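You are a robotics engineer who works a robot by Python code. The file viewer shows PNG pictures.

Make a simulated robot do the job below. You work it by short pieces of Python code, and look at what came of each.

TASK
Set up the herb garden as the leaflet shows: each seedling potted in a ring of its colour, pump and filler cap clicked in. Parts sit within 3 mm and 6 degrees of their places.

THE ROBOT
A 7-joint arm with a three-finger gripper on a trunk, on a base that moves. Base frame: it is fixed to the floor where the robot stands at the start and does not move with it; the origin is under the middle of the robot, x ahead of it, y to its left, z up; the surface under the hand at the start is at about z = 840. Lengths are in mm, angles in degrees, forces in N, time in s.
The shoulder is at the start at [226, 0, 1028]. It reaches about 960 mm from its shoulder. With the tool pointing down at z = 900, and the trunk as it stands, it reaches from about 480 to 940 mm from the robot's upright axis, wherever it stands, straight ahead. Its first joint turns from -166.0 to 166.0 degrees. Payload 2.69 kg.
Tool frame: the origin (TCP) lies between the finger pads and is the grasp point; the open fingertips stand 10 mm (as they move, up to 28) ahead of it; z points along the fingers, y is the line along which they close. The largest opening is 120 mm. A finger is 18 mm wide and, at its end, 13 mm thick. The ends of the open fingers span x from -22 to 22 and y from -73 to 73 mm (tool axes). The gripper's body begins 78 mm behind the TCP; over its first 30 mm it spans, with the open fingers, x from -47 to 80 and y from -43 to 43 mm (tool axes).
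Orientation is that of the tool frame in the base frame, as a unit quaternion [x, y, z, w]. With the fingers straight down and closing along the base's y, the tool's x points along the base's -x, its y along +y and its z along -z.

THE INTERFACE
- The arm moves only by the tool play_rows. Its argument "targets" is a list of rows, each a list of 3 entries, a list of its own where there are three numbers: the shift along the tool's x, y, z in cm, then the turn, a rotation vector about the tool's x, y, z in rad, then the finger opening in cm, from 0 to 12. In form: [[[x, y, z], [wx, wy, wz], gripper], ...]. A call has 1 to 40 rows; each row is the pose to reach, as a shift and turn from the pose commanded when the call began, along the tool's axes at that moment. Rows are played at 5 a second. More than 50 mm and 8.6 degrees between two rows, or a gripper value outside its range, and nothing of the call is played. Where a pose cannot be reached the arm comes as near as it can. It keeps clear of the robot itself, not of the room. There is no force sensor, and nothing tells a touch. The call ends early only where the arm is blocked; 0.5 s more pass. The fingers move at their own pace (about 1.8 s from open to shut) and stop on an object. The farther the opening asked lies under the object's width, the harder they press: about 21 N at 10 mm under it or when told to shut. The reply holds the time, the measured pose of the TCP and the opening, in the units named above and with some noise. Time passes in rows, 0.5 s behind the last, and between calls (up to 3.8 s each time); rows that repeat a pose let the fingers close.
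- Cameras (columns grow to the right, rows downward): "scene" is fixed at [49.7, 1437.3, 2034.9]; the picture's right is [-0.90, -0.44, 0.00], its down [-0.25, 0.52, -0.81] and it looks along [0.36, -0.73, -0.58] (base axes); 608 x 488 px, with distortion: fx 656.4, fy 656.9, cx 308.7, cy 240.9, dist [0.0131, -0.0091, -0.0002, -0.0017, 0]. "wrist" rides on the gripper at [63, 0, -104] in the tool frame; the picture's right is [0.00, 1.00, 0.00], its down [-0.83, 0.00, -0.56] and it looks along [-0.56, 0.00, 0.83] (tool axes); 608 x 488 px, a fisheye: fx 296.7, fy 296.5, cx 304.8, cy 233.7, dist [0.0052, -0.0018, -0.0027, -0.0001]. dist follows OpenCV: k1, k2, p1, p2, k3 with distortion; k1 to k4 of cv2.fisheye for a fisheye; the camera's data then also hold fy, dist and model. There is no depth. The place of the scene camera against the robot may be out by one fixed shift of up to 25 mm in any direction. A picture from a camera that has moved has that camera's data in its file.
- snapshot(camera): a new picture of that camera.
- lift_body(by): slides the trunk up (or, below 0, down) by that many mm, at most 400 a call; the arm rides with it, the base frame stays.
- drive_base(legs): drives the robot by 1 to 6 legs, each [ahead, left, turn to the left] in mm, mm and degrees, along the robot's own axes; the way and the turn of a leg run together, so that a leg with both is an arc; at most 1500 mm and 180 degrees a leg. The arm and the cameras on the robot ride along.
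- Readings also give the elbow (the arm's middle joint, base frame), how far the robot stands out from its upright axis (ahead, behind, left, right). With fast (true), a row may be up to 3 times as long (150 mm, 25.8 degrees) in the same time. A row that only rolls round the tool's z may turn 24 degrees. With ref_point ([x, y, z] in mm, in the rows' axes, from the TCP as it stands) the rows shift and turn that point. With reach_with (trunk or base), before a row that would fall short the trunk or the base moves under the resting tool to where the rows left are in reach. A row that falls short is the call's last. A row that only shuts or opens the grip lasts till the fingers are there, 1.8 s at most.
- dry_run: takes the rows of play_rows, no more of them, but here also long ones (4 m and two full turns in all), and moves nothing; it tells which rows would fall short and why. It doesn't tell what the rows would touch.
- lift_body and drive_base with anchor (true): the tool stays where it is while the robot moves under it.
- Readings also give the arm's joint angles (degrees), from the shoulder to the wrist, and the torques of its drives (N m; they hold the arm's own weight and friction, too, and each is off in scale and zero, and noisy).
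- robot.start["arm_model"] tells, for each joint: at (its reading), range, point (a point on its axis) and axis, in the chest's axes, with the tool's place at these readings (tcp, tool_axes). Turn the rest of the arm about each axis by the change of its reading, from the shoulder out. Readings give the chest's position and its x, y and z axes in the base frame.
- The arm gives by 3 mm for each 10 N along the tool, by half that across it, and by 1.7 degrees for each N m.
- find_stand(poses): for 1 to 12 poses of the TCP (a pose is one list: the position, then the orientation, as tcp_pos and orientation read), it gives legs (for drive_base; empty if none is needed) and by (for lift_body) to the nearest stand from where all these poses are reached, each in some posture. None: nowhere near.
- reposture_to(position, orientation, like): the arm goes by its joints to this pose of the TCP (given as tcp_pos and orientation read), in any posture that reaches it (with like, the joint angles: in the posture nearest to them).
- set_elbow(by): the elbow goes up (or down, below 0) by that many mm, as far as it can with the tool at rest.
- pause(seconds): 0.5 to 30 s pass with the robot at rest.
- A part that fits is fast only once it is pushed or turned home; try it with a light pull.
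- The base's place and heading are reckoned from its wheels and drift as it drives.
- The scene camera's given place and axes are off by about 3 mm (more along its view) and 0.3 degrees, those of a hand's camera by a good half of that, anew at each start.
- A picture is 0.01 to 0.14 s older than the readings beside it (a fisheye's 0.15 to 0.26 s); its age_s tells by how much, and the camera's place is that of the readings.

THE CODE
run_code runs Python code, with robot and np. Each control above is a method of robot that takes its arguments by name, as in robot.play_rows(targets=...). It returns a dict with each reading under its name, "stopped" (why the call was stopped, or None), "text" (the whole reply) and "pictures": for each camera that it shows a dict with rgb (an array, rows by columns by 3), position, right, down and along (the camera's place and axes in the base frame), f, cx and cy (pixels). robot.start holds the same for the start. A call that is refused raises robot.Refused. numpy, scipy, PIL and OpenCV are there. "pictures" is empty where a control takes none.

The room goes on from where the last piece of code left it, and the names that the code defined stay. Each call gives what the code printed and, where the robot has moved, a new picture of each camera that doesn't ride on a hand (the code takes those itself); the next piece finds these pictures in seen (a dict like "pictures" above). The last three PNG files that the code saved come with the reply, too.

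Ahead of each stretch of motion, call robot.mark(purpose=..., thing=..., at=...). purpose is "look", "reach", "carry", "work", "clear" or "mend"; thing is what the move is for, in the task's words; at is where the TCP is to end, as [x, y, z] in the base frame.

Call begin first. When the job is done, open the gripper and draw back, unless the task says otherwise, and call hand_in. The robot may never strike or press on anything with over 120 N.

Request:
begin()

```text
The code runs in /workdir/runs/start0.
time: 0.0
tcp_pos: [487.5, -176.5, 1073.3]
orientation: [0.0, 1.0, 0.0, 0.0]
opening: 120.0
joint angles: [100.8, 109.8, -52.6, 119.7, 127.7, -109.2, 32.3]
joint torques: [0.45, 12.45, 8.62, -1.63, 0.11, 0.02, 0.0]
elbow: [191.9, -332.7, 1171.1]
trunk travel left (down, up): [-605.0, 8.0]
robot x, y, heading: [3.8, 0.5, -0.2]
stands out: [538.0, 306.0, 306.0, 408.0]
chest position: [126.5, -0.1, 1028.9]
chest axes: [[1.0, 0.0, 0.0], [0.0, 1.0, 0.0], [0.0, 0.0, 1.0]]
at 0 s; pictures: scene
```

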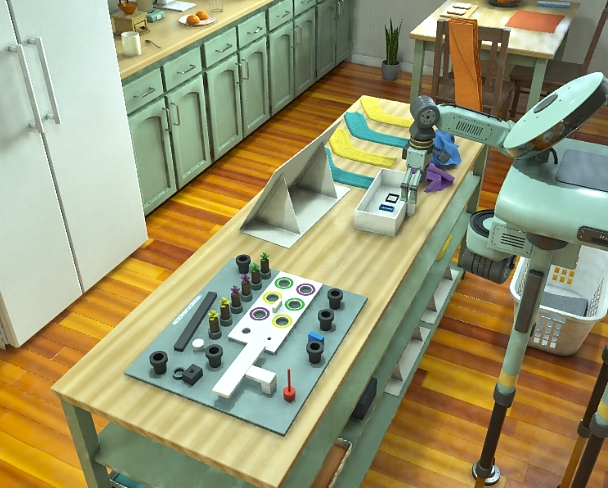

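```python
import json, cv2
from PIL import Image
s=robot.start
for k,v in s.items():
    if k!='pictures': print(k, v)
for k,p in s['pictures'].items():
    print(k,{a:b for a,b in p.items() if a!='rgb'})
w=robot.snapshot(camera='wrist')
print({a:b for a,b in w['pictures']['wrist'].items() if a!='rgb'})
Image.fromarray(w['pictures']['wrist']['rgb']).save('w0.png')
sc=s['pictures']['scene']['rgb']
Image.fromarray(sc[230:450,110:380]).resize((1350,1100),Image.LANCZOS).save('s_crop.png')
Image.fromarray(sc[90:260,220:480]).resize((1300,850),Image.LANCZOS).save('s_crop2.png')
```

```text
stopped None
text time: 0.0
tcp_pos: [487.5, -176.5, 1073.3]
orientation: [0.0, 1.0, 0.0, 0.0]
opening: 120.0
joint angles: [100.8, 109.8, -52.6, 119.7, 127.7, -109.2, 32.3]
joint torques: [0.45, 12.45, 8.62, -1.63, 0.11, 0.02, 0.0]
elbow: [191.9, -332.7, 1171.1]
trunk travel left (down, up): [-605.0, 8.0]
robot x, y, heading: [3.8, 0.5, -0.2]
stands out: [538.0, 306.0, 306.0, 408.0]
chest position: [126.5, -0.1, 1028.9]
chest axes: [[1.0, 0.0, 0.0], [0.0, 1.0, 0.0], [0.0, 0.0, 1.0]]
time 0.0
tcp_pos [487.5, -176.5, 1073.3]
orientation [0.0, 1.0, 0.0, 0.0]
opening 120.0
joint angles [100.8, 109.8, -52.6, 119.7, 127.7, -109.2, 32.3]
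joint torques [0.45, 12.45, 8.62, -1.63, 0.11, 0.02, 0.0]
elbow [191.9, -332.7, 1171.1]
trunk travel left (down, up) [-605.0, 8.0]
robot x, y, heading [3.8, 0.5, -0.2]
stands out [538.0, 306.0, 306.0, 408.0]
chest position [126.5, -0.1, 1028.9]
chest axes [[1.0, 0.0, 0.0], [0.0, 1.0, 0.0], [0.0, 0.0, 1.0]]
arm_model {'at': [100.81, 109.79, -52.58, 119.72, 127.68, -109.17, 32.29], 'range': [[-164.0, 164.0], [-66.0, 124.0], [-147.0, 147.0], [2.0, 147.0], [-164.0, 164.0], [-115.0, 115.0], [-172.0, 172.0]], 'point': [[100.0, 0.0, 100.0], [100.0, 0.0, 0.0], [80.9, -99.8, 36.6], [65.4, -330.8, 142.1], [166.3, -300.1, 200.3], [361.8, -176.7, 280.8], [361.8, -176.7, 210.8]], 'axis': [[0.0, 0.0, -1.0], [-0.9823, 0.1875, 0.0], [-0.1764, -0.9242, 0.3386], [-0.5464, 0.3781, 0.7473], [0.7985, 0.5043, 0.3287], [0.5339, -0.8456, 0.0003], [0.0004, 0.0, -1.0]], 'slides': [False, False, False, False, False, False, False], 'tcp': [361.9, -176.7, 45.4], 'tool_axes': [[-1.0, 0.0003, -0.0004], [0.0003, 1.0, 0.0], [0.0004, 0.0, -1.0]]}
scene {'position': array([  49.7, 1437.3, 2034.9]), 'right': array([-0.8997, -0.4365,  0.    ]), 'down': array([-0.2532,  0.522 , -0.8145]), 'along': array([ 0.3555, -0.7328, -0.5802]), 'f': 656.4, 'cx': 308.7, 'cy': 240.9, 'fy': 656.9, 'dist': array([ 0.0131, -0.0091, -0.0002, -0.0017,  0.    ]), 'model': 'radial', 'age_s': 0.036}
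wrist {'position': array([ 423.4, -177.2, 1177.2]), 'right': array([-4.4e-03,  1.0e+00, -9.0e-04]), 'down': array([0.8302, 0.0042, 0.5575]), 'along': array([ 0.5575,  0.0017, -0.8302]), 'f': 296.7, 'cx': 304.8, 'cy': 233.7, 'fy': 296.5, 'dist': array([ 0.0052, -0.0018, -0.0027, -0.0001]), 'model': 'fisheye', 'age_s': 0.204}
{'position': array([ 423.4, -177.2, 1177.2]), 'right': array([-4.4e-03,  1.0e+00, -9.0e-04]), 'down': array([0.8302, 0.0042, 0.5575]), 'along': array([ 0.5575,  0.0017, -0.8302]), 'f': 296.7, 'cx': 304.8, 'cy': 233.7, 'fy': 296.5, 'dist': array([ 0.0052, -0.0018, -0.0027, -0.0001]), 'model': 'fisheye', 'age_s': 0.204}
at 0 s; pictures: w0.png, s_crop.png, s_crop2.png
```

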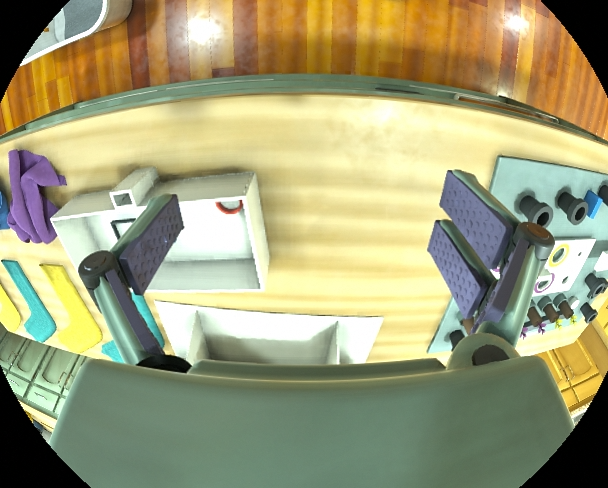

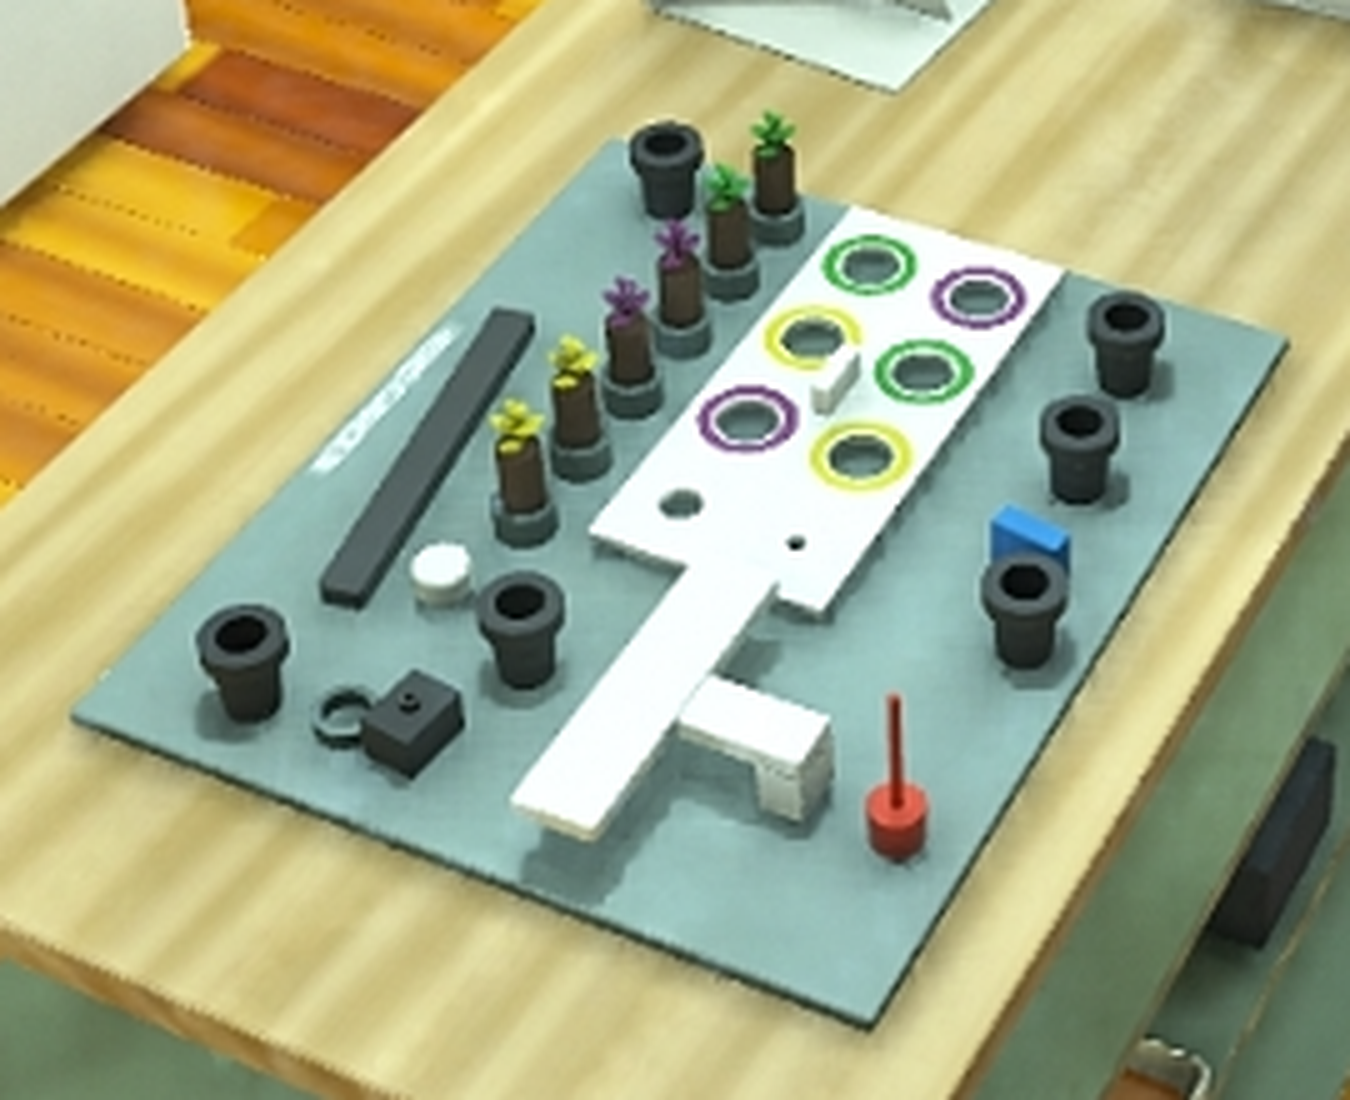

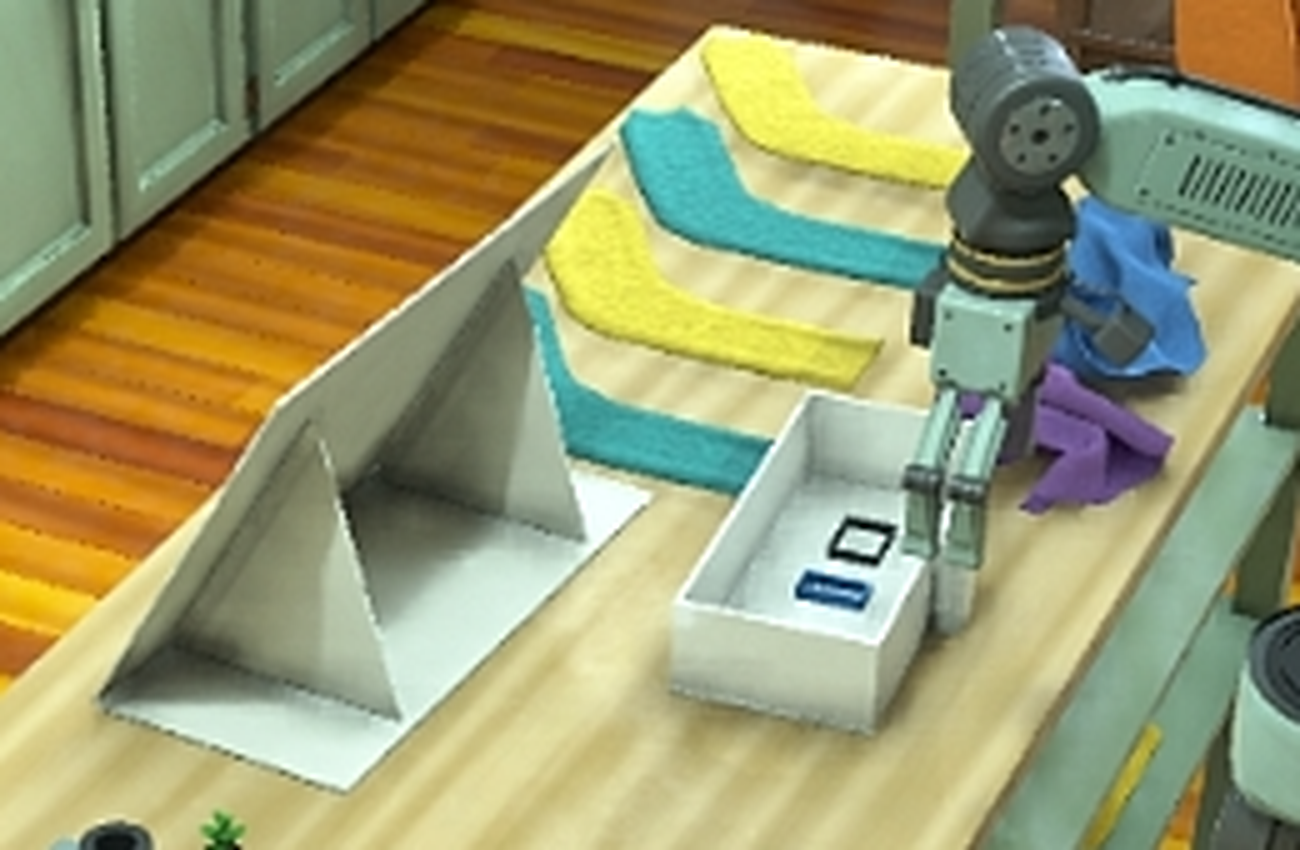

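```python
from scipy.spatial.transform import Rotation as R
def camR(p): return np.array([p['right'],p['down'],p['along']],float)
def ray(p,u,v):
    K=np.array([[p['f'],0,p['cx']],[0,p['fy'],p['cy']],[0,0,1.]])
    pt=np.array([[[u,v]]],float)
    if p['model']=='fisheye':
        xd=(u-p['cx'])/p['f']; yd=(v-p['cy'])/p['fy']; td=np.hypot(xd,yd); k=p['dist']; t=td
        for i in range(10):
            t=td/(1+k[0]*t**2+k[1]*t**4+k[2]*t**6+k[3]*t**8)
        s_=np.sin(t)/max(td,1e-9)
        d=np.array([xd*s_,yd*s_,np.cos(t)])
    else:
        x=cv2.undistortPoints(pt,K,np.array(p['dist'],float))[0,0]; d=np.array([x[0],x[1],1.])
    d=camR(p).T@d
    return d/np.linalg.norm(d)
def onz(p,u,v,z):
    d=ray(p,u,v); o=np.array(p['position'],float); return o+d*(z-o[2])/d[2]
def proj(p,P):
    P=np.atleast_2d(np.array(P,float)); c=(P-np.array(p['position']))@camR(p).T
    k=p['dist']
    if p['model']=='fisheye':
        r=np.hypot(c[:,0],c[:,1]); t=np.arctan2(r,c[:,2]); td=t*(1+k[0]*t**2+k[1]*t**4+k[2]*t**6+k[3]*t**8)
        x=c[:,0]/np.maximum(r,1e-9)*td; y=c[:,1]/np.maximum(r,1e-9)*td
    else:
        a=c[:,0]/c[:,2]; b=c[:,1]/c[:,2]; r2=a*a+b*b; g=1+k[0]*r2+k[1]*r2*r2+k[4]*r2**3
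        x=a*g+2*k[2]*a*b+k[3]*(r2+2*a*a); y=b*g+k[2]*(r2+2*b*b)+2*k[3]*a*b
    return np.stack([x*p['f']+p['cx'],y*p['fy']+p['cy']],1)
def tri(obs):
    A=np.zeros((3,3)); b=np.zeros(3)
    for p,u,v in obs:
        d=ray(p,u,v); M=np.eye(3)-np.outer(d,d); A+=M; b+=M@np.array(p['position'])
    X=np.linalg.solve(A,b)
    return X,[np.round(proj(p,X)[0]-[u,v],1) for p,u,v in obs]
np.set_printoptions(precision=1,suppress=True)
S0=s['pictures']['scene']; W0=w['pictures']['wrist']
def c1(x,y): return (110+x/5-0.5+0.1,230+y/5-0.5+0.1)
def c2(x,y): return (220+x/5-0.4,90+y/5-0.4)
for n,xy in dict(mat1=(72,715),mat2=(870,1025),mat3=(1288,342),mat4=(614,140)).items(): print(n,onz(S0,*c1(*xy),843))
for n,xy in dict(st1=(97,708),st2=(345,790),st3=(652,492),tank1=(672,690),tank2=(875,732)).items(): print(n,onz(S0,*c2(*xy),840))
print('table',[onz(S0,u,v,840) for u,v in [(53,388),(278,488),(362,96),(487,130),(400,278)]])
print('wrist stand',onz(W0,155,300,840),onz(W0,383,317,840),'mat',onz(W0,498,156,843),onz(W0,428,352,843))
print(tri([(S0,*c2(345,790)),(W0,383,317)]),tri([(S0,*c1(1288,342)),(W0,498,156)]),tri([(S0,*c1(614,140)),(W0,428,352)]))
print(tri([(S0,*c2(875,642)),(W0,255,172)]),tri([(S0,*c2(674,600)),(W0,262,290)]))
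Image.fromarray(W0['rgb'][120:400,20:400]).resize((1520,1120),Image.LANCZOS).save('w0c.png')
Image.fromarray(W0['rgb'][130:380,408:608]).resize((1000,1250),Image.LANCZOS).save('w0d.png')
```

```text
mat1 [943.4 625.9 843. ]
mat2 [507.7 619.9 843. ]
mat3 [513.4 107.5 843. ]
mat4 [949.4 110.6 843. ]
st1 [1006.   -22.6  840. ]
st2 [822.2 -12.6 840. ]
st3 [ 791.  -425.6  840. ]
tank1 [ 682.5 -202.3  840. ]
tank2 [ 548.4 -214.9  840. ]
table [array([1065.8,  736.4,  840. ]), array([457.2, 740.8, 840. ]), array([ 1058.4, -1197.3,   840. ]), array([  464.7, -1098.1,   840. ]), array([461.8, -20.6, 840. ])]
wrist stand [ 797.7 -450.4  840. ] [829.4 -35.3 840. ] mat [520.6  82.7 843. ] [958.  94. 843.]
(array([834.8, -31.1, 829.2]), [array([-0.8, -1.4]), array([ 0.6, -2.6])]) (array([521.5,  92.1, 829.9]), [array([-0.9, -0.5]), array([ 0., -2.])]) (array([960.1,  97.8, 836.3]), [array([-0.7, -1.4]), array([ 0.5, -2.1])])
(array([ 548.3, -228.6,  893.9]), [array([2.8, 1.7]), array([0.4, 9.7])]) (array([ 698.8, -232. ,  892.9]), [array([-0.8, -1.5]), array([ 1., -4.])])
at 0 s; pictures: w0c.png, w0d.png
```

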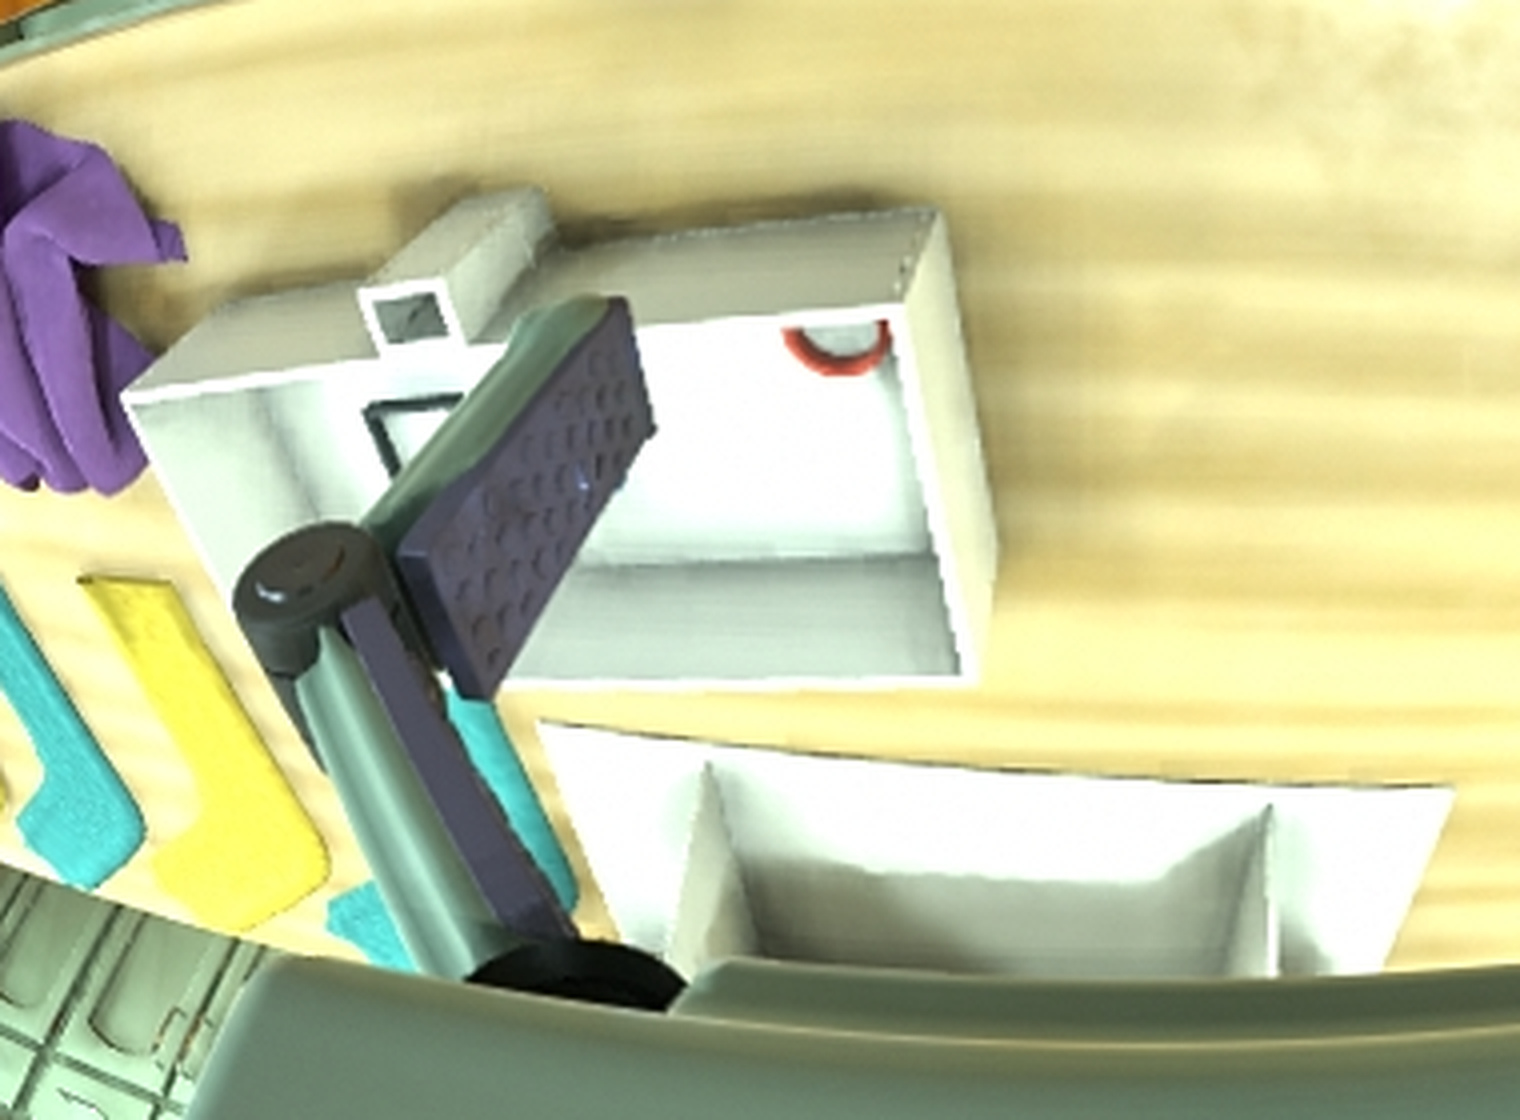

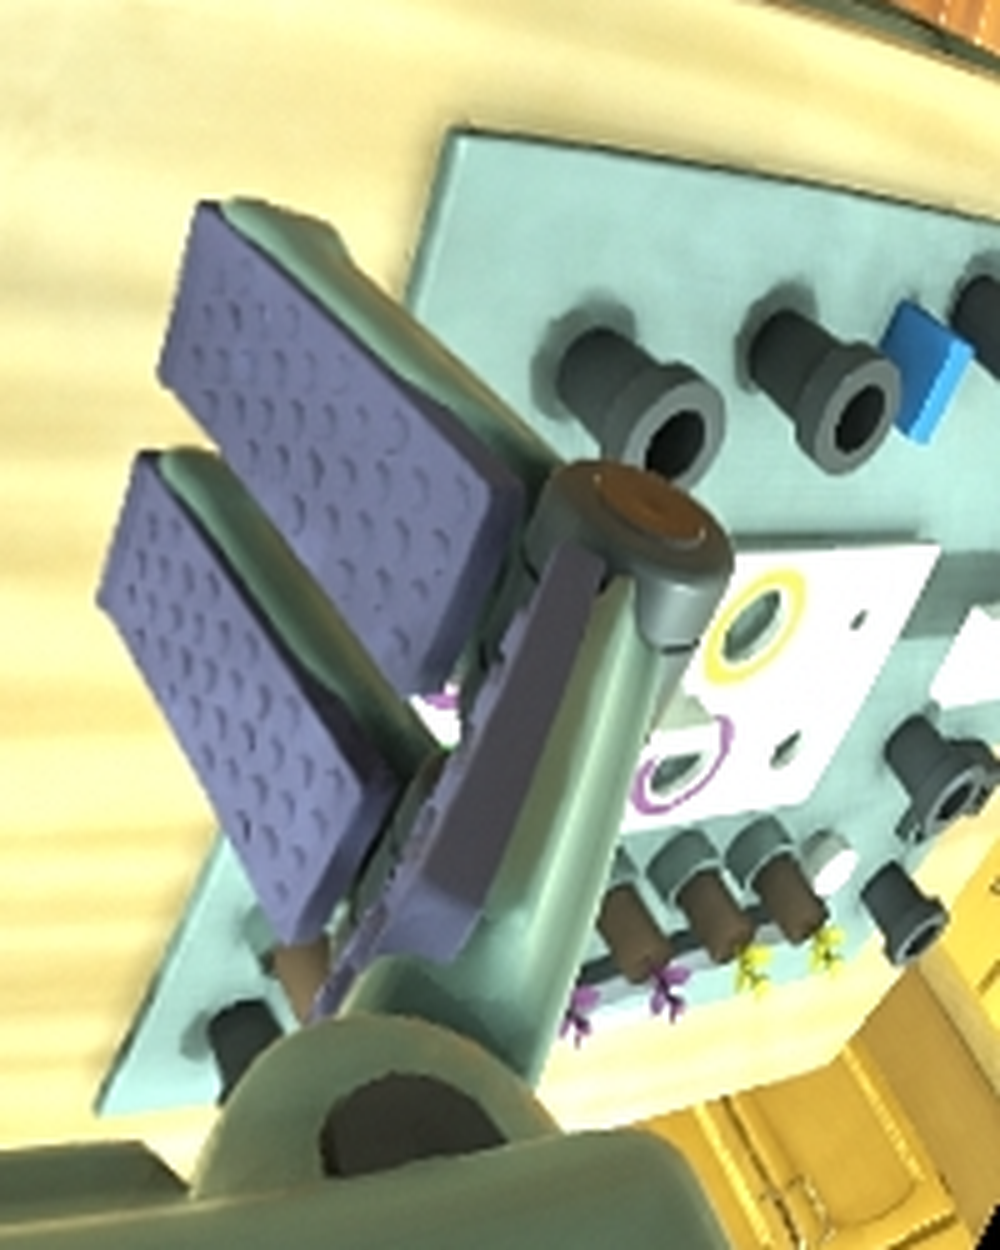

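```python
S=dict(S0); S['position']=np.array(S0['position'])+[7.5,-21,0]
def ony(p,u,v,y):
    d=ray(p,u,v); o=np.array(p['position'],float); return o+d*(y-o[1])/d[1]
print(ony(S,*c2(275,408),-38), ony(S,*c2(618,140),-455))
print(onz(S,*c2(97,708),840),onz(S,*c2(345,790),840),onz(S,*c2(652,492),840))
def Rtool(yaw=0,tilt=0):
    # yaw 0: tool x along -x ; tilt>0 leans the fingers outward (+x)
    return R.from_euler('y',-tilt,degrees=True)*R.from_euler('z',yaw,degrees=True)*R.from_quat([0,1,0,0])
cur_p=np.array(s['tcp_pos']); cur_R=R.from_quat(s['orientation'])
def row(p0,R0,p,Rr,g):
    return [list(R0.inv().apply(np.array(p)-p0)/10),list((R0.inv()*Rr).as_rotvec()),g/10]
for p,yaw,tilt in [((1050,-240,1150),175,0),((1050,-240,1150),-175,0),((1000,-240,1150),175,0),((1050,-240,1150),175,15),((950,-240,1150),175,0)]:
    Rr=Rtool(yaw,tilt)
    print(p,yaw,tilt,robot.dry_run(targets=[row(cur_p,cur_R,p,Rr,120)])['text'])
    print(robot.find_stand(poses=[list(p)+list(Rr.as_quat())])['text'])
```

```text
[ 872.3  -38.  1096.8] [ 836.8 -455.  1098.1]
[1013.5  -43.6  840. ] [829.7 -33.6 840. ] [ 798.5 -446.6  840. ]
(1050, -240, 1150) 175 0 would fall short: row 1 (row 1: joint 6 at its end (1 is at the shoulder); short by 221.0 mm and 66.0 degrees; no clear posture reaches the last pose from here; it does with the base 450.0 mm ahead and 0.0 to the left; with reach_with the robot looks for a place from which the rows are in reach)
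legs: None
by: None
(1050, -240, 1150) -175 0 would fall short: row 1 (row 1: joint 6 at its end (1 is at the shoulder); short by 221.0 mm and 66.0 degrees; no clear posture reaches the last pose from here; it does with the base 450.0 mm ahead and 0.0 to the left; with reach_with the robot looks for a place from which the rows are in reach)
legs: None
by: None
(1000, -240, 1150) 175 0 would fall short: row 1 (row 1: joint 6 at its end (1 is at the shoulder); short by 175.0 mm and 58.0 degrees; no clear posture reaches the last pose from here; it does with the base 300.0 mm ahead and 0.0 to the left; with reach_with the robot looks for a place from which the rows are in reach)
legs: None
by: None
(1050, -240, 1150) 175 15 would fall short: row 1 (row 1: the arm is stretched; short by 167.0 mm and 51.0 degrees; no clear posture reaches the last pose from here; it does with the base 300.0 mm ahead and 0.0 to the left; with reach_with the robot looks for a place from which the rows are in reach)
legs: None
by: None
(950, -240, 1150) 175 0 would fall short: row 1 (row 1: joint 6 at its end (1 is at the shoulder); short by 128.0 mm and 48.0 degrees; no clear posture reaches the last pose from here; it does with the base 300.0 mm ahead and 0.0 to the left; with reach_with the robot looks for a place from which the rows are in reach)
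legs: [[150.0, -150.0, 0.0]]
by: 0.0
at 0 s; pictures: scene
```

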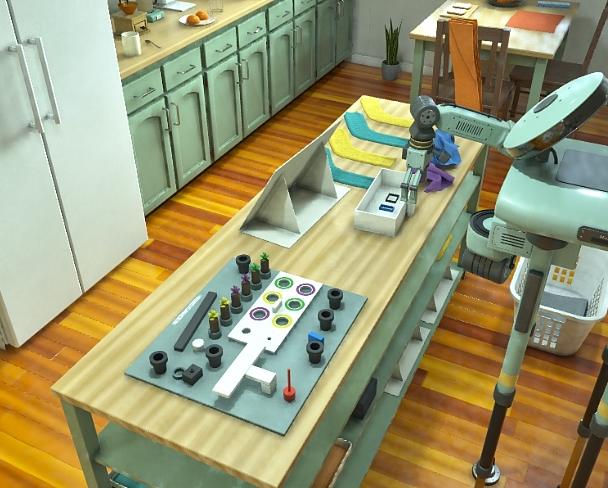

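```python
from scipy.optimize import least_squares, minimize
AM=s['arm_model']; q_at=np.array(AM['at']); AP=np.array(AM['point']); AX=np.array(AM['axis']); AX/=np.linalg.norm(AX,axis=1)[:,None]
QR=np.array(AM['range']); T0=np.array(AM['tcp']); TA=np.array(AM['tool_axes']).T
def rotm(a,t):
    K=np.array([[0,-a[2],a[1]],[a[2],0,-a[0]],[-a[1],a[0],0]]); return np.eye(3)+np.sin(t)*K+(1-np.cos(t))*K@K
def fk(q,chest=(126.5,0,1028.9)):
    Rm=np.eye(3); t=np.zeros(3); pts=[]
    for i in range(7):
        pts.append(Rm@AP[i]+t)
        Ri=rotm(AX[i],np.radians(q[i]-q_at[i])); ti=AP[i]-Ri@AP[i]
        t=Rm@ti+t; Rm=Rm@Ri
    c=np.array(chest)
    return Rm@T0+t+c, Rm@TA, np.array(pts)+c
CP=np.array([63,0,-104.]); CRt=np.array([[0,1,0],[-0.83,0,-0.5575],[-0.5575,0,0.83]])
def wcam(p,Rm):
    d=dict(W0); A=CRt@Rm.T; d['position']=p+Rm@CP; d['right'],d['down'],d['along']=A; d.pop('rgb',None); return d
B00=np.array([1013.5,-41,840]); B10=np.array([982,-459,840]); B01=np.array([870,-34,1097]); 
eu=B10-B00; ev=B01-B00; nb=np.cross(ev,eu); nb/=np.linalg.norm(nb); nb*=np.sign(nb[0]); print(nb*100)
G=np.array([B00+a*eu+b*ev for a in np.linspace(0.03,.97,5) for b in np.linspace(0.03,.97,4)])
Bd=np.array([B00+a*eu+b*ev for a in np.linspace(0,1,15) for b in np.linspace(0,1,11)])
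def score(x,bx,verbose=False):
    q=x[:7]; ch=(126.5+bx,x[7],1028.9)
    p,Rm,pts=fk(q,ch); c=wcam(p,Rm)
    uv=proj(c,G); du=proj(c,G+eu/420)-uv; dv=proj(c,G+ev/297)-uv
    sv=np.array([np.linalg.svd(np.array([a,b]))[1][1] for a,b in zip(du,dv)])
    pen=np.sum(np.maximum(0,uv[:,1]-345))+np.sum(np.maximum(0,15-uv[:,1]))+np.sum(np.maximum(0,np.hypot(uv[:,0]-305,uv[:,1]-234)-285))
    body=[pts[3]+(pts[5]-pts[3])*k for k in np.linspace(0,1,9)]+[pts[5]+(p-pts[5])*k for k in np.linspace(0,1,6)]+[p+Rm@[0,70,10],p+Rm@[0,-70,10]]
    dm=np.min(np.linalg.norm(np.array(body)[:,None]-Bd[None],axis=2),axis=1)
    rad=np.array([60]*9+[60,60,60,60,45,30,15,15])
    cl=np.min(dm-rad)
    pen+=3*max(0,45-cl)+1000*max(0,-np.dot(c['position']-B00,nb)/100)
    if verbose: print('sv',sv.min().round(2),sv.mean().round(2),'pen',pen,'cl',cl,'tcp',p,'cam',c['position'],'z',Rm[:,2]*100,'x',Rm[:,0]*100,'q',q,'by',x[7]); return c,uv
    return -sv.mean()*50-sv.min()*50+pen*0.3
rng=np.random.default_rng(0)
for bx in (60,120):
    res=[]
    for k in range(8):
        x0=np.r_[[30,90,-80,30,0,90,0]+rng.normal(size=7)*[15,15,60,10,90,10,120],rng.uniform(-200,100)]
        bnds=[(a+4,b-4) for a,b in QR]+[(-250,150)]; bnds[3]=(14,140)
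        x0=np.clip(x0,[b[0] for b in bnds],[b[1] for b in bnds])
        r=minimize(score,x0,args=(bx,),bounds=bnds,method='L-BFGS-B',options=dict(maxiter=60,eps=1e-2)); res.append((r.fun,r.x))
    res.sort(key=lambda a:a[0])
    for f,x in res[:4]: print(bx,round(f,1)); score(x,bx,True)
```

```text
[87.  -6.6 48.8]
60 -9.6
sv 0.06 0.14 pen 0.0024988049427747683 cl 140.80314835351626 tcp [ 921.6  -50.8 1316.8] cam [ 838.3   26.7 1359.7] z [ 23.2 -92.3 -30.6] x [-93.9 -29.4  17.6] q [-30.8 107.2  40.9  37.2  55.8  90.9 124.9] by -7.896893523455337
60 -7.5
sv 0.05 0.1 pen 0.0017547705922424939 cl 140.1961455659889 tcp [ 864.  -453.7 1303. ] cam [ 768.  -470.8 1375.6] z [ 75.4  58.6 -29.8] x [-28.1  69.7  66. ] q [  62.4  120.   -95.6   20.3   -4.6   87.  -107.7] by -100.35835644145135
60 -7.4
sv 0.01 0.14 pen 0.0001339350610578549 cl 101.07783688592016 tcp [ 881.6  295.  1089.7] cam [ 937.2  189.  1068.2] z [-37.8  64.9  66. ] x [ 25.8 -61.1  74.8] q [  2.2  70.2 -50.7  36.5  -1.5  90.5 -88.1] by -2.874009310291667
60 -4.9
sv 0.03 0.07 pen 2.2961899048823398e-09 cl 97.93900181936566 tcp [ 845.7 -359.  1276.2] cam [ 759.5 -433.1 1319.3] z [ 28.1  92.3 -26.4] x [-90.4  34.7  24.9] q [  54.   112.4  -73.    25.7  -14.8  105.  -140.1] by -156.44409322048602
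120 -38.6
sv 0.22 0.56 pen 0.0 cl 90.75213516847964 tcp [ 988.8  -72.5 1127.2] cam [1044.   -57.2 1234.5] z [  2.  -37.7 -92.6] x [ 90.9 -37.9  17.4] q [  22.   120.  -101.9   27.9  -88.9  111.    23.2] by 91.23286959945024
120 -33.7
sv 0.18 0.49 pen 0.0 cl 112.73568952199287 tcp [1036.2 -103.5 1174.2] cam [1049.4    3.  1231.3] z [ 33.6 -65.5 -67.7] x [ 76.3  61.  -21.2] q [ -14.1  112.7  -70.5   14.  -154.3  109.   -36. ] by -188.73005562664616
120 -22.0
sv 0.11 0.33 pen 3.309861540401471e-08 cl 65.50102778497305 tcp [1033.3    7.5 1098.8] cam [1000.1   92.8 1178.8] z [ 16.6 -96.5 -20.1] x [-25.1 -23.9  93.8] q [-21.2  93.3 -31.2  14.  129.2 111.   94.7] by -65.22226732363401
120 -11.5
sv 0.06 0.17 pen 0.14391596056944422 cl 49.53366688397249 tcp [ 886.4 -260.3 1212.1] cam [ 809.3 -285.9 1302.6] z [ 25.7  59.4 -76.3] x [-79.9  57.4  17.8] q [  58.5  119.6  -80.6   35.8  -36.   107.9 -140.2] by -28.480109560458445
at 0 s; pictures: none, as the robot has not moved
```

```python
im=cv2.resize(S0['rgb'][60:488,380:608],None,fx=3,fy=3,interpolation=cv2.INTER_CUBIC).copy()
for z,col in ((0,(255,0,0)),(840,(0,0,255))):
    P=[[4+306*np.cos(t),306*np.sin(t),z] for t in np.linspace(0,2*np.pi,100)]
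    for u,v in proj(S,P): cv2.circle(im,(int((u-380+.5)*3),int((v-60+.5)*3)),2,col,-1)
Image.fromarray(im).save('a.png')
print(onz(S,486,474,0))
res=[]
for k in range(24):
    x0=np.r_[[10,115,-90,25,-90,108,20]+rng.normal(size=7)*[15,5,25,10,30,5,30],rng.uniform(-250,100)]
    if k%2: x0[[2,4,6]]*=-1
    bnds=[(a+3,b-3) for a,b in QR]+[(-250,150)]; bnds[3]=(14,140)
    x0=np.clip(x0,[b[0] for b in bnds],[b[1] for b in bnds])
    r=minimize(score,x0,args=(130,),bounds=bnds,method='SLSQP',options=dict(maxiter=120,eps=1e-2)); res.append((r.fun,r.x))
res.sort(key=lambda a:a[0])
for f,x in res[:12]: print(round(f,1)); score(x,130,True)
```

```text
[ 110.4 -142.6    0. ]
-59.9
sv 0.39 0.81 pen 8.843113317880125e-05 cl 45.01977952467392 tcp [ 950.6 -248.  1077.9] cam [1028.8 -255.1 1170.7] z [-15.9  -1.1 -98.7] x [ 97.9 -13.2 -15.6] q [-22.2 120.8 101.5  45.3  55.5 111.9 -17.5] by -221.2926421189969
-59.6
sv 0.39 0.8 pen 0.055619795888560475 cl 52.84053244262712 tcp [ 956.5 -235.5 1082.6] cam [1032.7 -254.1 1175.6] z [-13.6  11.9 -98.4] x [ 98.4  -9.9 -14.8] q [  30.9  120.6 -107.1   36.5  -50.2  112.    14. ] by -132.23659816513378
-57.3
sv 0.38 0.8 pen 6.517846707624244 cl 45.000004136821445 tcp [ 950.9 -246.  1077.4] cam [1025.  -254.7 1173.4] z [-11.3   3.4 -99.3] x [ 99.   -8.2 -11.5] q [ -4.1 120.  105.   37.6  57.9 111.5 -29.3] by -78.30701385015486
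-54.8
sv 0.34 0.76 pen 0.002537846898121643 cl 45.022946816171725 tcp [ 944.5 -245.8 1088.5] cam [1006.3 -250.4 1193.1] z [   0.7   -2.8 -100. ] x [ 99.3 -11.9   1.1] q [ 19.3 115.   95.3  14.7  77.1 111.5 -28.9] by 64.26310450987356
-54.6
sv 0.31 0.78 pen 1.3372546803225305e-06 cl 44.99999955424844 tcp [ 955.3 -215.5 1086.5] cam [1030.9 -187.7 1177.6] z [-12.9 -22.9 -96.5] x [ 98.7   6.5 -14.7] q [  2.2 113.8  88.6  26.9  63.7 110.4 -41.9] by 29.765393418824285
-54.2
sv 0.32 0.76 pen 0.0012294169675897137 cl 45.00797946182867 tcp [ 944.5 -233.8 1087.3] cam [1006.6 -235.2 1191.8] z [  0.6  -4.2 -99.9] x [99.6 -9.2  1. ] q [ 13.9 113.3  83.5  23.5  84.4 112.  -35. ] by 71.37526296839155
-54.1
sv 0.32 0.77 pen 0.00037720712884947716 cl 47.07657939036824 tcp [ 954.1 -229.1 1089.7] cam [1020.7 -208.7 1189.4] z [ -3.9 -13.3 -99. ] x [99.3 10.4 -5.3] q [  30.7  117.7 -117.5   15.2  -65.2  109.7  -25.4] by 63.17814482011459
-53.6
sv 0.37 0.72 pen 3.4934022953667636 cl 93.11682054452518 tcp [ 988.7 -218.3 1116. ] cam [1048.8 -238.9 1219.7] z [  1.    5.2 -99.9] x [ 97.1 -23.9  -0.3] q [  3.9 121.  117.5  18.1  58.  112.   -6.1] by -86.03044596300053
-53.6
sv 0.37 0.7 pen 0.000500180988979082 cl 104.20530837075123 tcp [ 991.3 -280.2 1128. ] cam [1049.2 -261.9 1233.4] z [  4.7 -12.3 -99.1] x [99.5  8.8  3.6] q [ 21.5 118.7 -99.3  14.  -80.9 112.  -14. ] by -98.69395298618923
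-52.9
sv 0.36 0.71 pen 0.6768089493240268 cl 87.12921762252991 tcp [ 973.  -277.  1119.6] cam [1030.  -262.8 1226.1] z [  5.6 -14.8 -98.7] x [99.8 -1.8  5.9] q [ 30.7 115.5 -81.1  17.7 -98.4 111.9 -13.2] by -11.513116295110777
-52.6
sv 0.35 0.7 pen 0.0 cl 92.3416234174402 tcp [ 976.6 -275.8 1124.3] cam [1033.  -259.  1230.7] z [  6.2 -16.3 -98.5] x [99.8 -0.3  6.4] q [ 13.3 113.7  61.5  14.  104.9 112.  -30.1] by -15.006177421792835
-51.2
sv 0.28 0.74 pen 0.00012347428617687228 cl 44.99995884190461 tcp [ 953.5 -205.6 1101.3] cam [1027.4 -164.6 1188.8] z [-11.2 -35.2 -92.9] x [ 98.7   7.1 -14.6] q [ 10.2 116.3 104.9  17.5  45.8 105.4 -40.8] by 96.7781425512712
at 0 s; pictures: a.png
```

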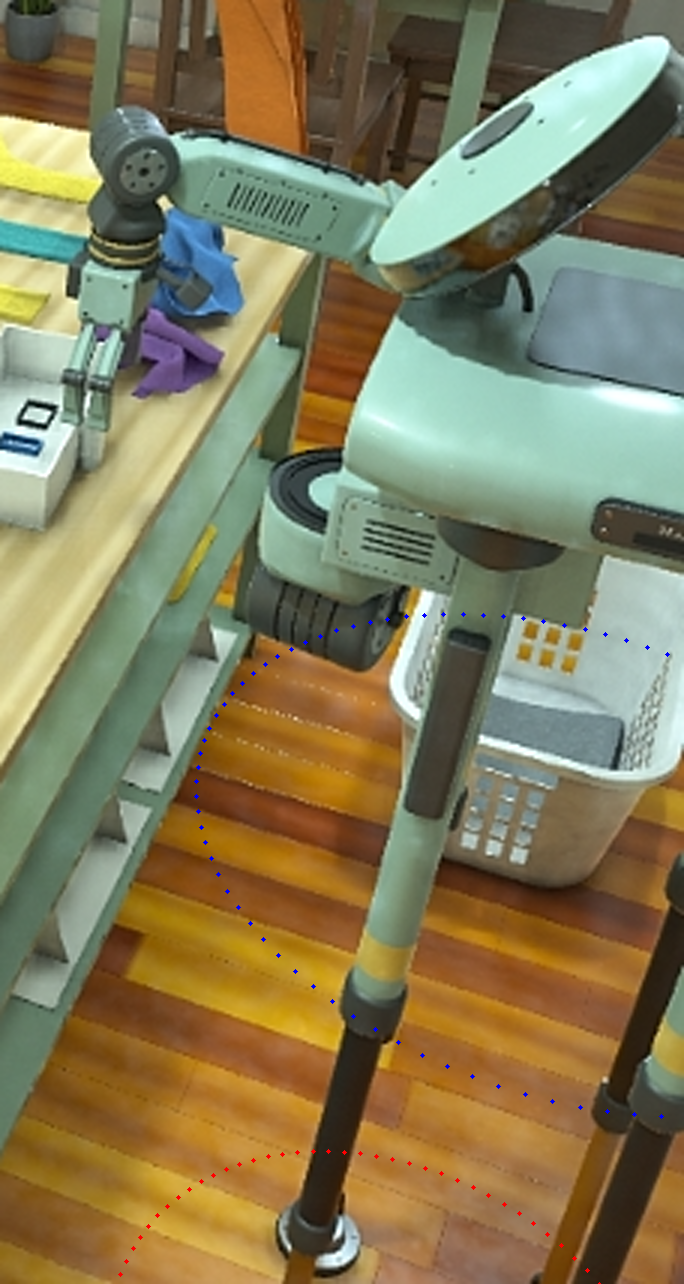

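```python
items=dict(potA=((668,145),888),potB=((243,635),888),potC=((520,600),888),potD=((1025,578),888),potE=((1080,420),888),potF=((1127,315),888),
 g1=((775,228),850),g2=((730,282),850),p1=((683,340),850),p2=((633,398),850),y1=((581,460),850),y2=((524,527),850),cap=((441,565),860),pump=((412,705),870),ring=((345,712),850),
 flo=((897,800),868),blue=((1030,525),875),bar1=((343,590),853),bar2=((513,316),853),d1=((590,530),850),d2=((822,607),850),d3=((1064,268),850),d4=((853,206),850),
 lamp1=((555,818),890),lamp2=((735,570),890),post=((800,735),885))
for k,(xy,z) in items.items(): print(k,onz(S,*c1(*xy),z))
def ik(p,Rm,q0,chest,w=0.02):
    def f(q):
        pp,RR,_=fk(q,chest); return np.r_[pp-p,300*R.from_matrix(RR@Rm.T).as_rotvec(),w*(q-q0)]
    r=least_squares(f,np.clip(q0,QR[:,0]+.1,QR[:,1]-.1),bounds=(QR[:,0],QR[:,1]))
    return r.x,np.linalg.norm(r.fun[:6])
for by in (40,80,120):
    print('by',by)
    for p in [(900,570,860),(900,570,950),(640,-460,920),(640,-460,1020),(560,-370,1100),(580,200,870),(580,200,960),(560,130,870)]:
        q,e=ik(np.array(p,float),Rtool(0).as_matrix(),np.array([60-np.degrees(np.arctan2(p[1]-by,p[0]-366)),110,-70,80,110,-95,30.]),(266.5,by,1028.9)); print(p,q,round(e,1))
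```

```text
potA [892.2 130.2 888. ]
potB [876.5 558.3 888. ]
potC [769.2 480.3 888. ]
potD [553.8 359.3 888. ]
potE [577.8 242.1 888. ]
potF [590.3 153.9 888. ]
g1 [823.5 129.6 850. ]
g2 [822.5 183.7 850. ]
p1 [820.9 239.1 850. ]
p2 [820.8 292.8 850. ]
y1 [820.  347.3 850. ]
y2 [819.6 403.7 850. ]
cap [836.  453.9 860. ]
pump [788.7 547.6 870. ]
ring [827.9 550.6 850. ]
flo [553.5 497.9 868. ]
blue [573.4 312.  875. ]
bar1 [875.1 484.6 853. ]
bar2 [914.7 265.6 853. ]
d1 [787.7 390.7 850. ]
d2 [653.4 387.4 850. ]
d3 [657.3  89.7 850. ]
d4 [792.5  91.6 850. ]
lamp1 [678.7 592.1 890. ]
lamp2 [683.9 418.4 890. ]
post [605.3 495.7 885. ]
by 40
(900, 570, 860) [-39.2  94.9 -87.8  11.2  88.5 -92.3  50.4] 24.8
(900, 570, 950) [-39.1 101.6 -85.5  11.2  87.4 -98.1  50.5] 35.4
(640, -460, 920) [104.  101.1 -83.6  83.6 100.4 -97.5 -19.1] 0.0
(640, -460, 1020) [ 101.3  108.   -77.6   75.3  104.9 -106.   -21.9] 0.0
(560, -370, 1100) [ 116.1  112.   -63.3   92.9  115.5 -113.4  -12.6] 0.0
(580, 200, 870) [ 41.4 114.2 -79.7 146.1 112.1 -75.5 104.1] 0.0
(580, 200, 960) [ 47.8 121.5 -64.1 139.7 129.  -80.9  96.1] 0.0
(560, 130, 870) [ 57.1 124.  -78.8 147.  122.3 -69.5  86.2] 36.7
by 80
(900, 570, 860) [-36.8  95.3 -90.1  11.5  91.1 -94.8  48.3] 3.2
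(900, 570, 950) [ -36.8  102.2  -88.5   11.3   90.8 -100.6   48.3] 14.0
(640, -460, 920) [100.8 100.9 -84.8  73.7  99.1 -98.  -25.9] 0.0
(640, -460, 1020) [  97.3  108.1  -80.    64.6  102.6 -106.4  -29.3] 0.0
(560, -370, 1100) [ 113.9  112.6  -66.7   85.2  112.6 -113.3  -19.3] 0.0
(580, 200, 870) [ 50.4 117.1 -79.  147.  115.4 -73.8  95.2] 12.5
(580, 200, 960) [ 56.9 118.8 -60.5 142.9 129.8 -82.8  91.1] 0.0
(560, 130, 870) [ 67.9 124.  -78.1 147.  123.9 -70.4  75.2] 47.2
by 120
(900, 570, 860) [-20.2  96.1 -90.8  39.7  94.5 -94.2  60.1] 0.0
(900, 570, 950) [ -25.6  102.8  -89.    28.4   95.3 -101.7   54.7] 0.0
(640, -460, 920) [ 96.3 100.7 -86.1  62.   97.6 -98.4 -33.4] 0.0
(640, -460, 1020) [  91.7  108.1  -82.7   51.1  100.  -106.8  -38. ] 0.0
(560, -370, 1100) [ 110.8  113.3  -70.2   76.4  109.8 -113.3  -26.1] 0.0
(580, 200, 870) [ 60.1 119.6 -78.8 147.  118.5 -72.5  84.7] 25.5
(580, 200, 960) [ 66.3 116.1 -57.7 145.3 130.4 -85.   84.8] 0.0
(560, 130, 870) [ 79.6 124.  -77.7 147.  124.6 -70.8  63.5] 51.9
at 0 s; pictures: none, as the robot has not moved
```

```python
from scipy.spatial.transform import Slerp
from scipy.ndimage import gaussian_filter1d
class St: pass
st=St(); st.p=np.array(s['tcp_pos'],float); st.R=R.from_quat(s['orientation']); st.g=120.; st.r=s
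def sync(r):
    st.p=np.array(r['tcp_pos'],float); st.R=R.from_quat(r['orientation']); st.r=r
def show(r):
    print('t',r['time'],'tcp',r['tcp_pos'],'err',np.array(r['tcp_pos'])-st.p,'rot',np.degrees((R.from_quat(r['orientation'])*st.R.inv()).as_rotvec()),'open',r['opening'],'stopped',r['stopped']); print('  q',r['joint angles'],'tau',r['joint torques'],'base',r['robot x, y, heading'],'chest',r['chest position'])
def plan(wps,v=40,wv=7.5,blend=25,acc=14,p0=None,R0=None,g0=None):
    # wps: (p,R,g) ; None keeps the last value. returns poses, one per row
    P=[st.p if p0 is None else np.array(p0,float)]; Q=[st.R if R0 is None else R0]; Gs=[st.g if g0 is None else g0]
    for p,r_,g in wps:
        P.append(P[-1] if p is None else np.array(p,float)); Q.append(Q[-1] if r_ is None else r_); Gs.append(Gs[-1] if g is None else g)
    L=[max(np.linalg.norm(P[i+1]-P[i]),np.degrees((Q[i].inv()*Q[i+1]).magnitude())*v/wv,1e-3) for i in range(len(wps))]
    cs=np.r_[0,np.cumsum(L)]; n=max(int(cs[-1]),8); sd=np.linspace(0,cs[-1],n+1); ds=cs[-1]/n
    Pd=np.stack([np.interp(sd,cs,np.array(P)[:,k]) for k in range(3)],1)
    if blend and len(wps)>1:
        m=min(n,int(2*blend/ds)+1); Pe=np.r_[2*Pd[0]-Pd[m:0:-1],Pd,2*Pd[-1]-Pd[-2:-m-2:-1]]
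        Pd=gaussian_filter1d(Pe,blend/2/ds,axis=0,mode='nearest')[m:m+n+1]; Pd[-1]=P[-1]
    for N in range(1,200):
        k=np.arange(1,N+1); sp=np.minimum(v,np.minimum(k,k[::-1])*acc)
        if sp.sum()>=cs[-1]-1e-6: break
    ss=np.clip(np.cumsum(sp)/sp.sum()*cs[-1],0,cs[-1])
    sl=Slerp(cs,R.concatenate(Q))
    return [(np.array([np.interp(x,sd,Pd[:,k]) for k in range(3)]),sl(x),float(np.interp(x,cs,Gs))) for x in ss]
def rows_of(ps): return [[[float(a) for a in st.R.inv().apply(p-st.p)/10],[float(a) for a in (st.R.inv()*r_).as_rotvec()],float(g/10)] for p,r_,g in ps]
def play(ps,quiet=False,**kw):
    while ps:
        n=len(ps) if len(ps)<=40 else (len(ps)+1)//2 if len(ps)<=80 else 40
        ch,ps=ps[:n],ps[n:]
        r=robot.play_rows(targets=rows_of(ch),**kw); st.p,st.R,st.g=ch[-1]; st.r=r
        if r['stopped']:
            print('STOPPED',r['text']); sync(r); return r
    if not quiet: show(r)
    return r
def dry(ps): return robot.dry_run(targets=rows_of(ps[:40]))['text']
def snap(name=None,cam='wrist',scale=2):
    p=robot.snapshot(camera=cam)['pictures'][cam]
    if name: Image.fromarray(p['rgb']).resize((608*scale,488*scale),Image.LANCZOS).save(name+'.png')
    return p
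robot.mark(purpose='look',thing='leaflet',at=[975,-250,1120])
r=robot.drive_base(legs=[[140,0,0]]); print(r['text']); sync(r)
W1=snap('w1')
```

```text
time: 1.6
tcp_pos: [627.2, -177.8, 1073.3]
orientation: [0.001, 1.0, 0.0, 0.0]
opening: 120.0
joint angles: [100.8, 109.8, -52.6, 119.7, 127.7, -109.2, 32.3]
joint torques: [0.27, 12.49, 8.55, -1.66, 0.12, -0.01, -0.01]
elbow: [331.7, -327.4, 1170.2]
trunk travel left (down, up): [-605.0, 8.0]
robot x, y, heading: [140.0, 0.1, -0.1]
stands out: [538.0, 306.0, 306.0, 408.0]
chest position: [266.3, -0.4, 1028.5]
chest axes: [[1.0, -0.0009, -0.0003], [0.0009, 1.0, 0.0], [0.0003, 0.0, 1.0]]
at 2 s; pictures: scene, w1.png
```

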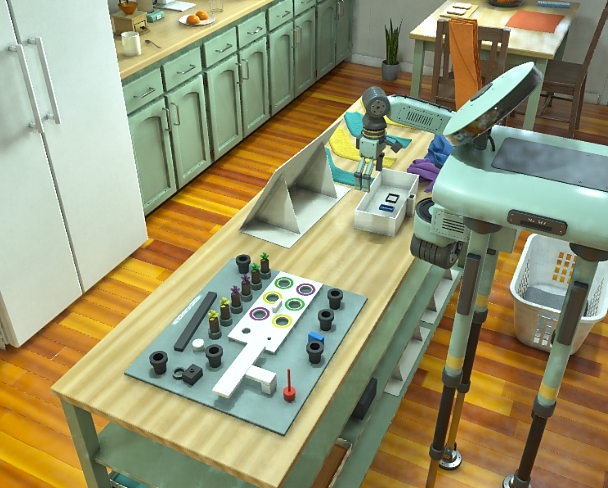

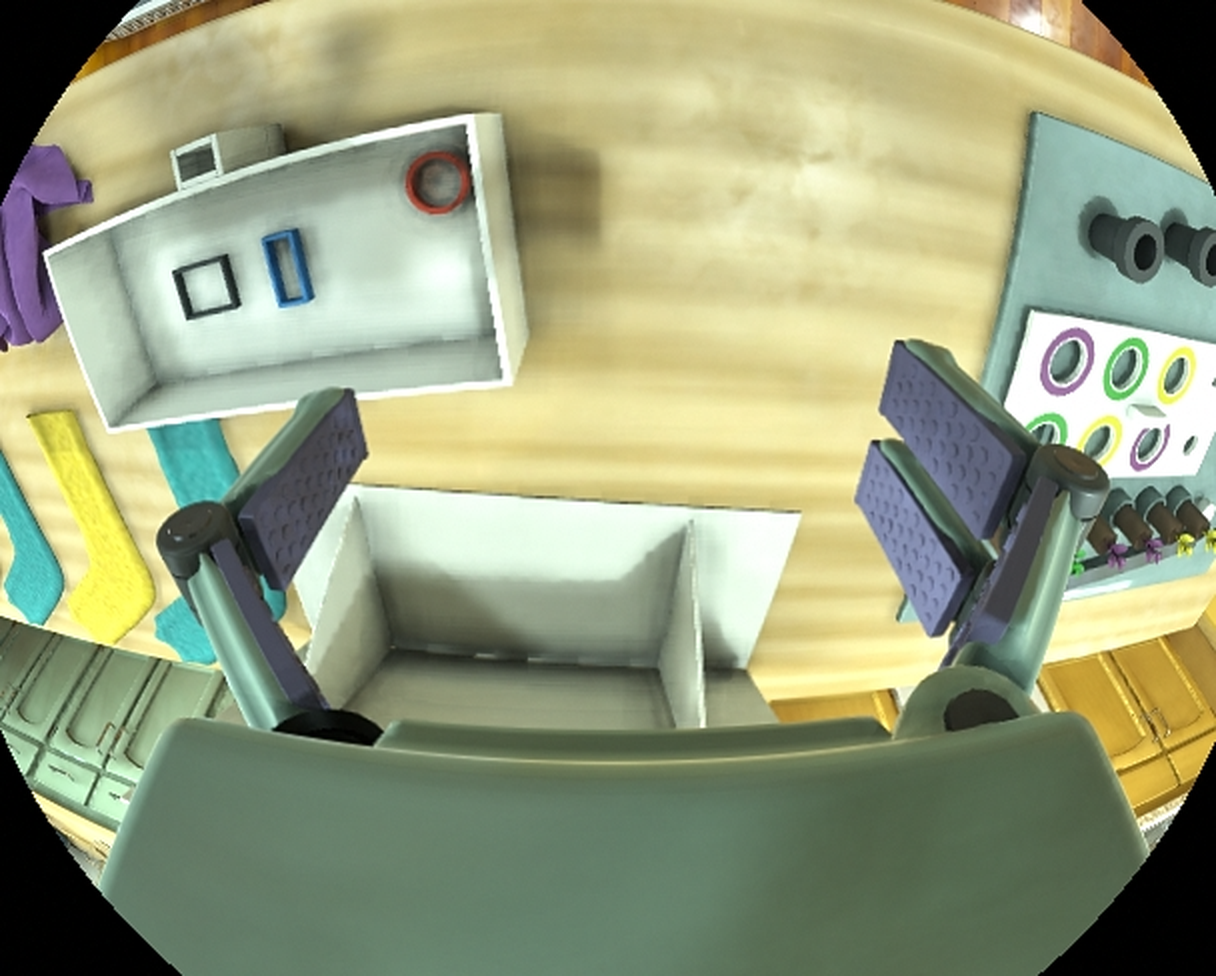

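```python
def simq(ps,every=4):
    q=np.array(st.r['joint angles'],float); ch=st.r['chest position']; out=[]
    for i,(p,r_,g) in enumerate(ps):
        q,e=ik(p,r_.as_matrix(),q,ch); out.append((q,e))
        if i%every==0 or i==len(ps)-1 or e>1: print(i,p,q,round(e,1))
for sg in (1,-1):
    wps=[((760,-200,1160),Rtool(sg*70,14),120),((880,-235,1158),Rtool(sg*130,14),120),((972,-255,1118),Rtool(sg*170,3),120)]
    ps=plan(wps); print(len(ps)); simq(ps); print(dry(ps))
```

```text
25
0 [ 632.1 -178.6 1076.5] [ 100.   109.5  -52.4  119.1  126.9 -109.7   30. ] 0.0
4 [ 683.6 -187.2 1110.1] [  90.6  108.   -50.2  111.   119.1 -113.6    3.7] 0.0
8 [ 739.3 -196.5 1146.5] [  82.3  107.4  -48.4  100.9  111.5 -115.   -28.4] 0.0
12 [ 797.6 -211.  1159.4] [  74.6  107.5  -50.5   89.8  104.6 -115.   -63.6] 0.0
16 [ 857.4 -228.4 1158.4] [  66.5  108.3  -54.4   77.    97.8 -114.3 -100.6] 0.0
20 [ 921.3 -244.  1140. ] [  54.3  110.3  -61.9   55.8   92.5 -115.  -140.7] 0.0
23 [ 966.2 -253.7 1120.5] [  41.   113.5  -73.3   32.6   90.  -114.5 -172. ] 5.1
24 [ 972. -255. 1118.] [  42.3  112.8  -72.7   35.8   90.  -114.  -172. ] 14.1
would fall short: row 24, 25 (row 24: joint 6, 7 at its end (1 is at the shoulder); short by 3.0 mm and 1.0 degrees; another posture of the arm reaches the last pose; with reach_with the robot looks for a place from which the rows are in reach)
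25
0 [ 632.1 -178.6 1076.5] [ 100.9  110.4  -52.9  118.9  127.7 -108.5   34.1] 0.0
4 [ 683.7 -187.2 1110.2] [  99.8  117.7  -56.5  109.5  128.7 -101.5   54.1] 0.0
8 [ 739.5 -196.6 1146.6] [ 96.1 124.  -60.3 100.1 127.8 -96.2  78.5] 0.0
12 [ 797.8 -211.  1159.4] [ 86.  124.  -65.2  89.7 122.1 -97.2 106.1] 0.0
16 [ 857.5 -228.5 1158.4] [ 75.1 124.  -72.9  77.  118.5 -97.7 131.2] 0.0
20 [ 921.4 -244.  1140. ] [  58.5  123.3  -85.2   57.   115.1 -102.   152.5] 0.0
24 [ 972. -255. 1118.] [  32.2  118.1  -98.1   16.3  106.8 -111.8  155.9] 0.0
every row is in reach
at 2 s; pictures: scene
```

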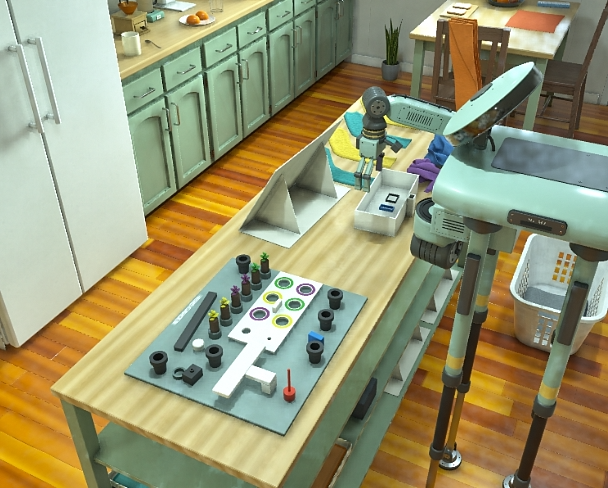

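```python
wps=[((760,-200,1160),Rtool(-70,14),120),((885,-235,1162),Rtool(-130,14),120),((972,-255,1118),Rtool(-174,3),120)]
ps=plan(wps); print(dry(ps))
r=play(ps)
L1=snap('l1')
```

```text
every row is in reach
t 7.4 tcp [974.4, -255.4, 1120.6] err [ 2.4 -0.4  2.6] rot [ 0.4 -0.1  0.1] open 120.0 stopped None
  q [30.4, 116.6, -87.2, 12.8, 94.9, -113.6, 158.3] tau [0.89, 25.18, 3.7, 3.11, -0.01, 0.21, -0.01] base [140.5, 0.1, -0.1] chest [266.6, -0.4, 1028.7]
at 7 s; pictures: scene, l1.png
```

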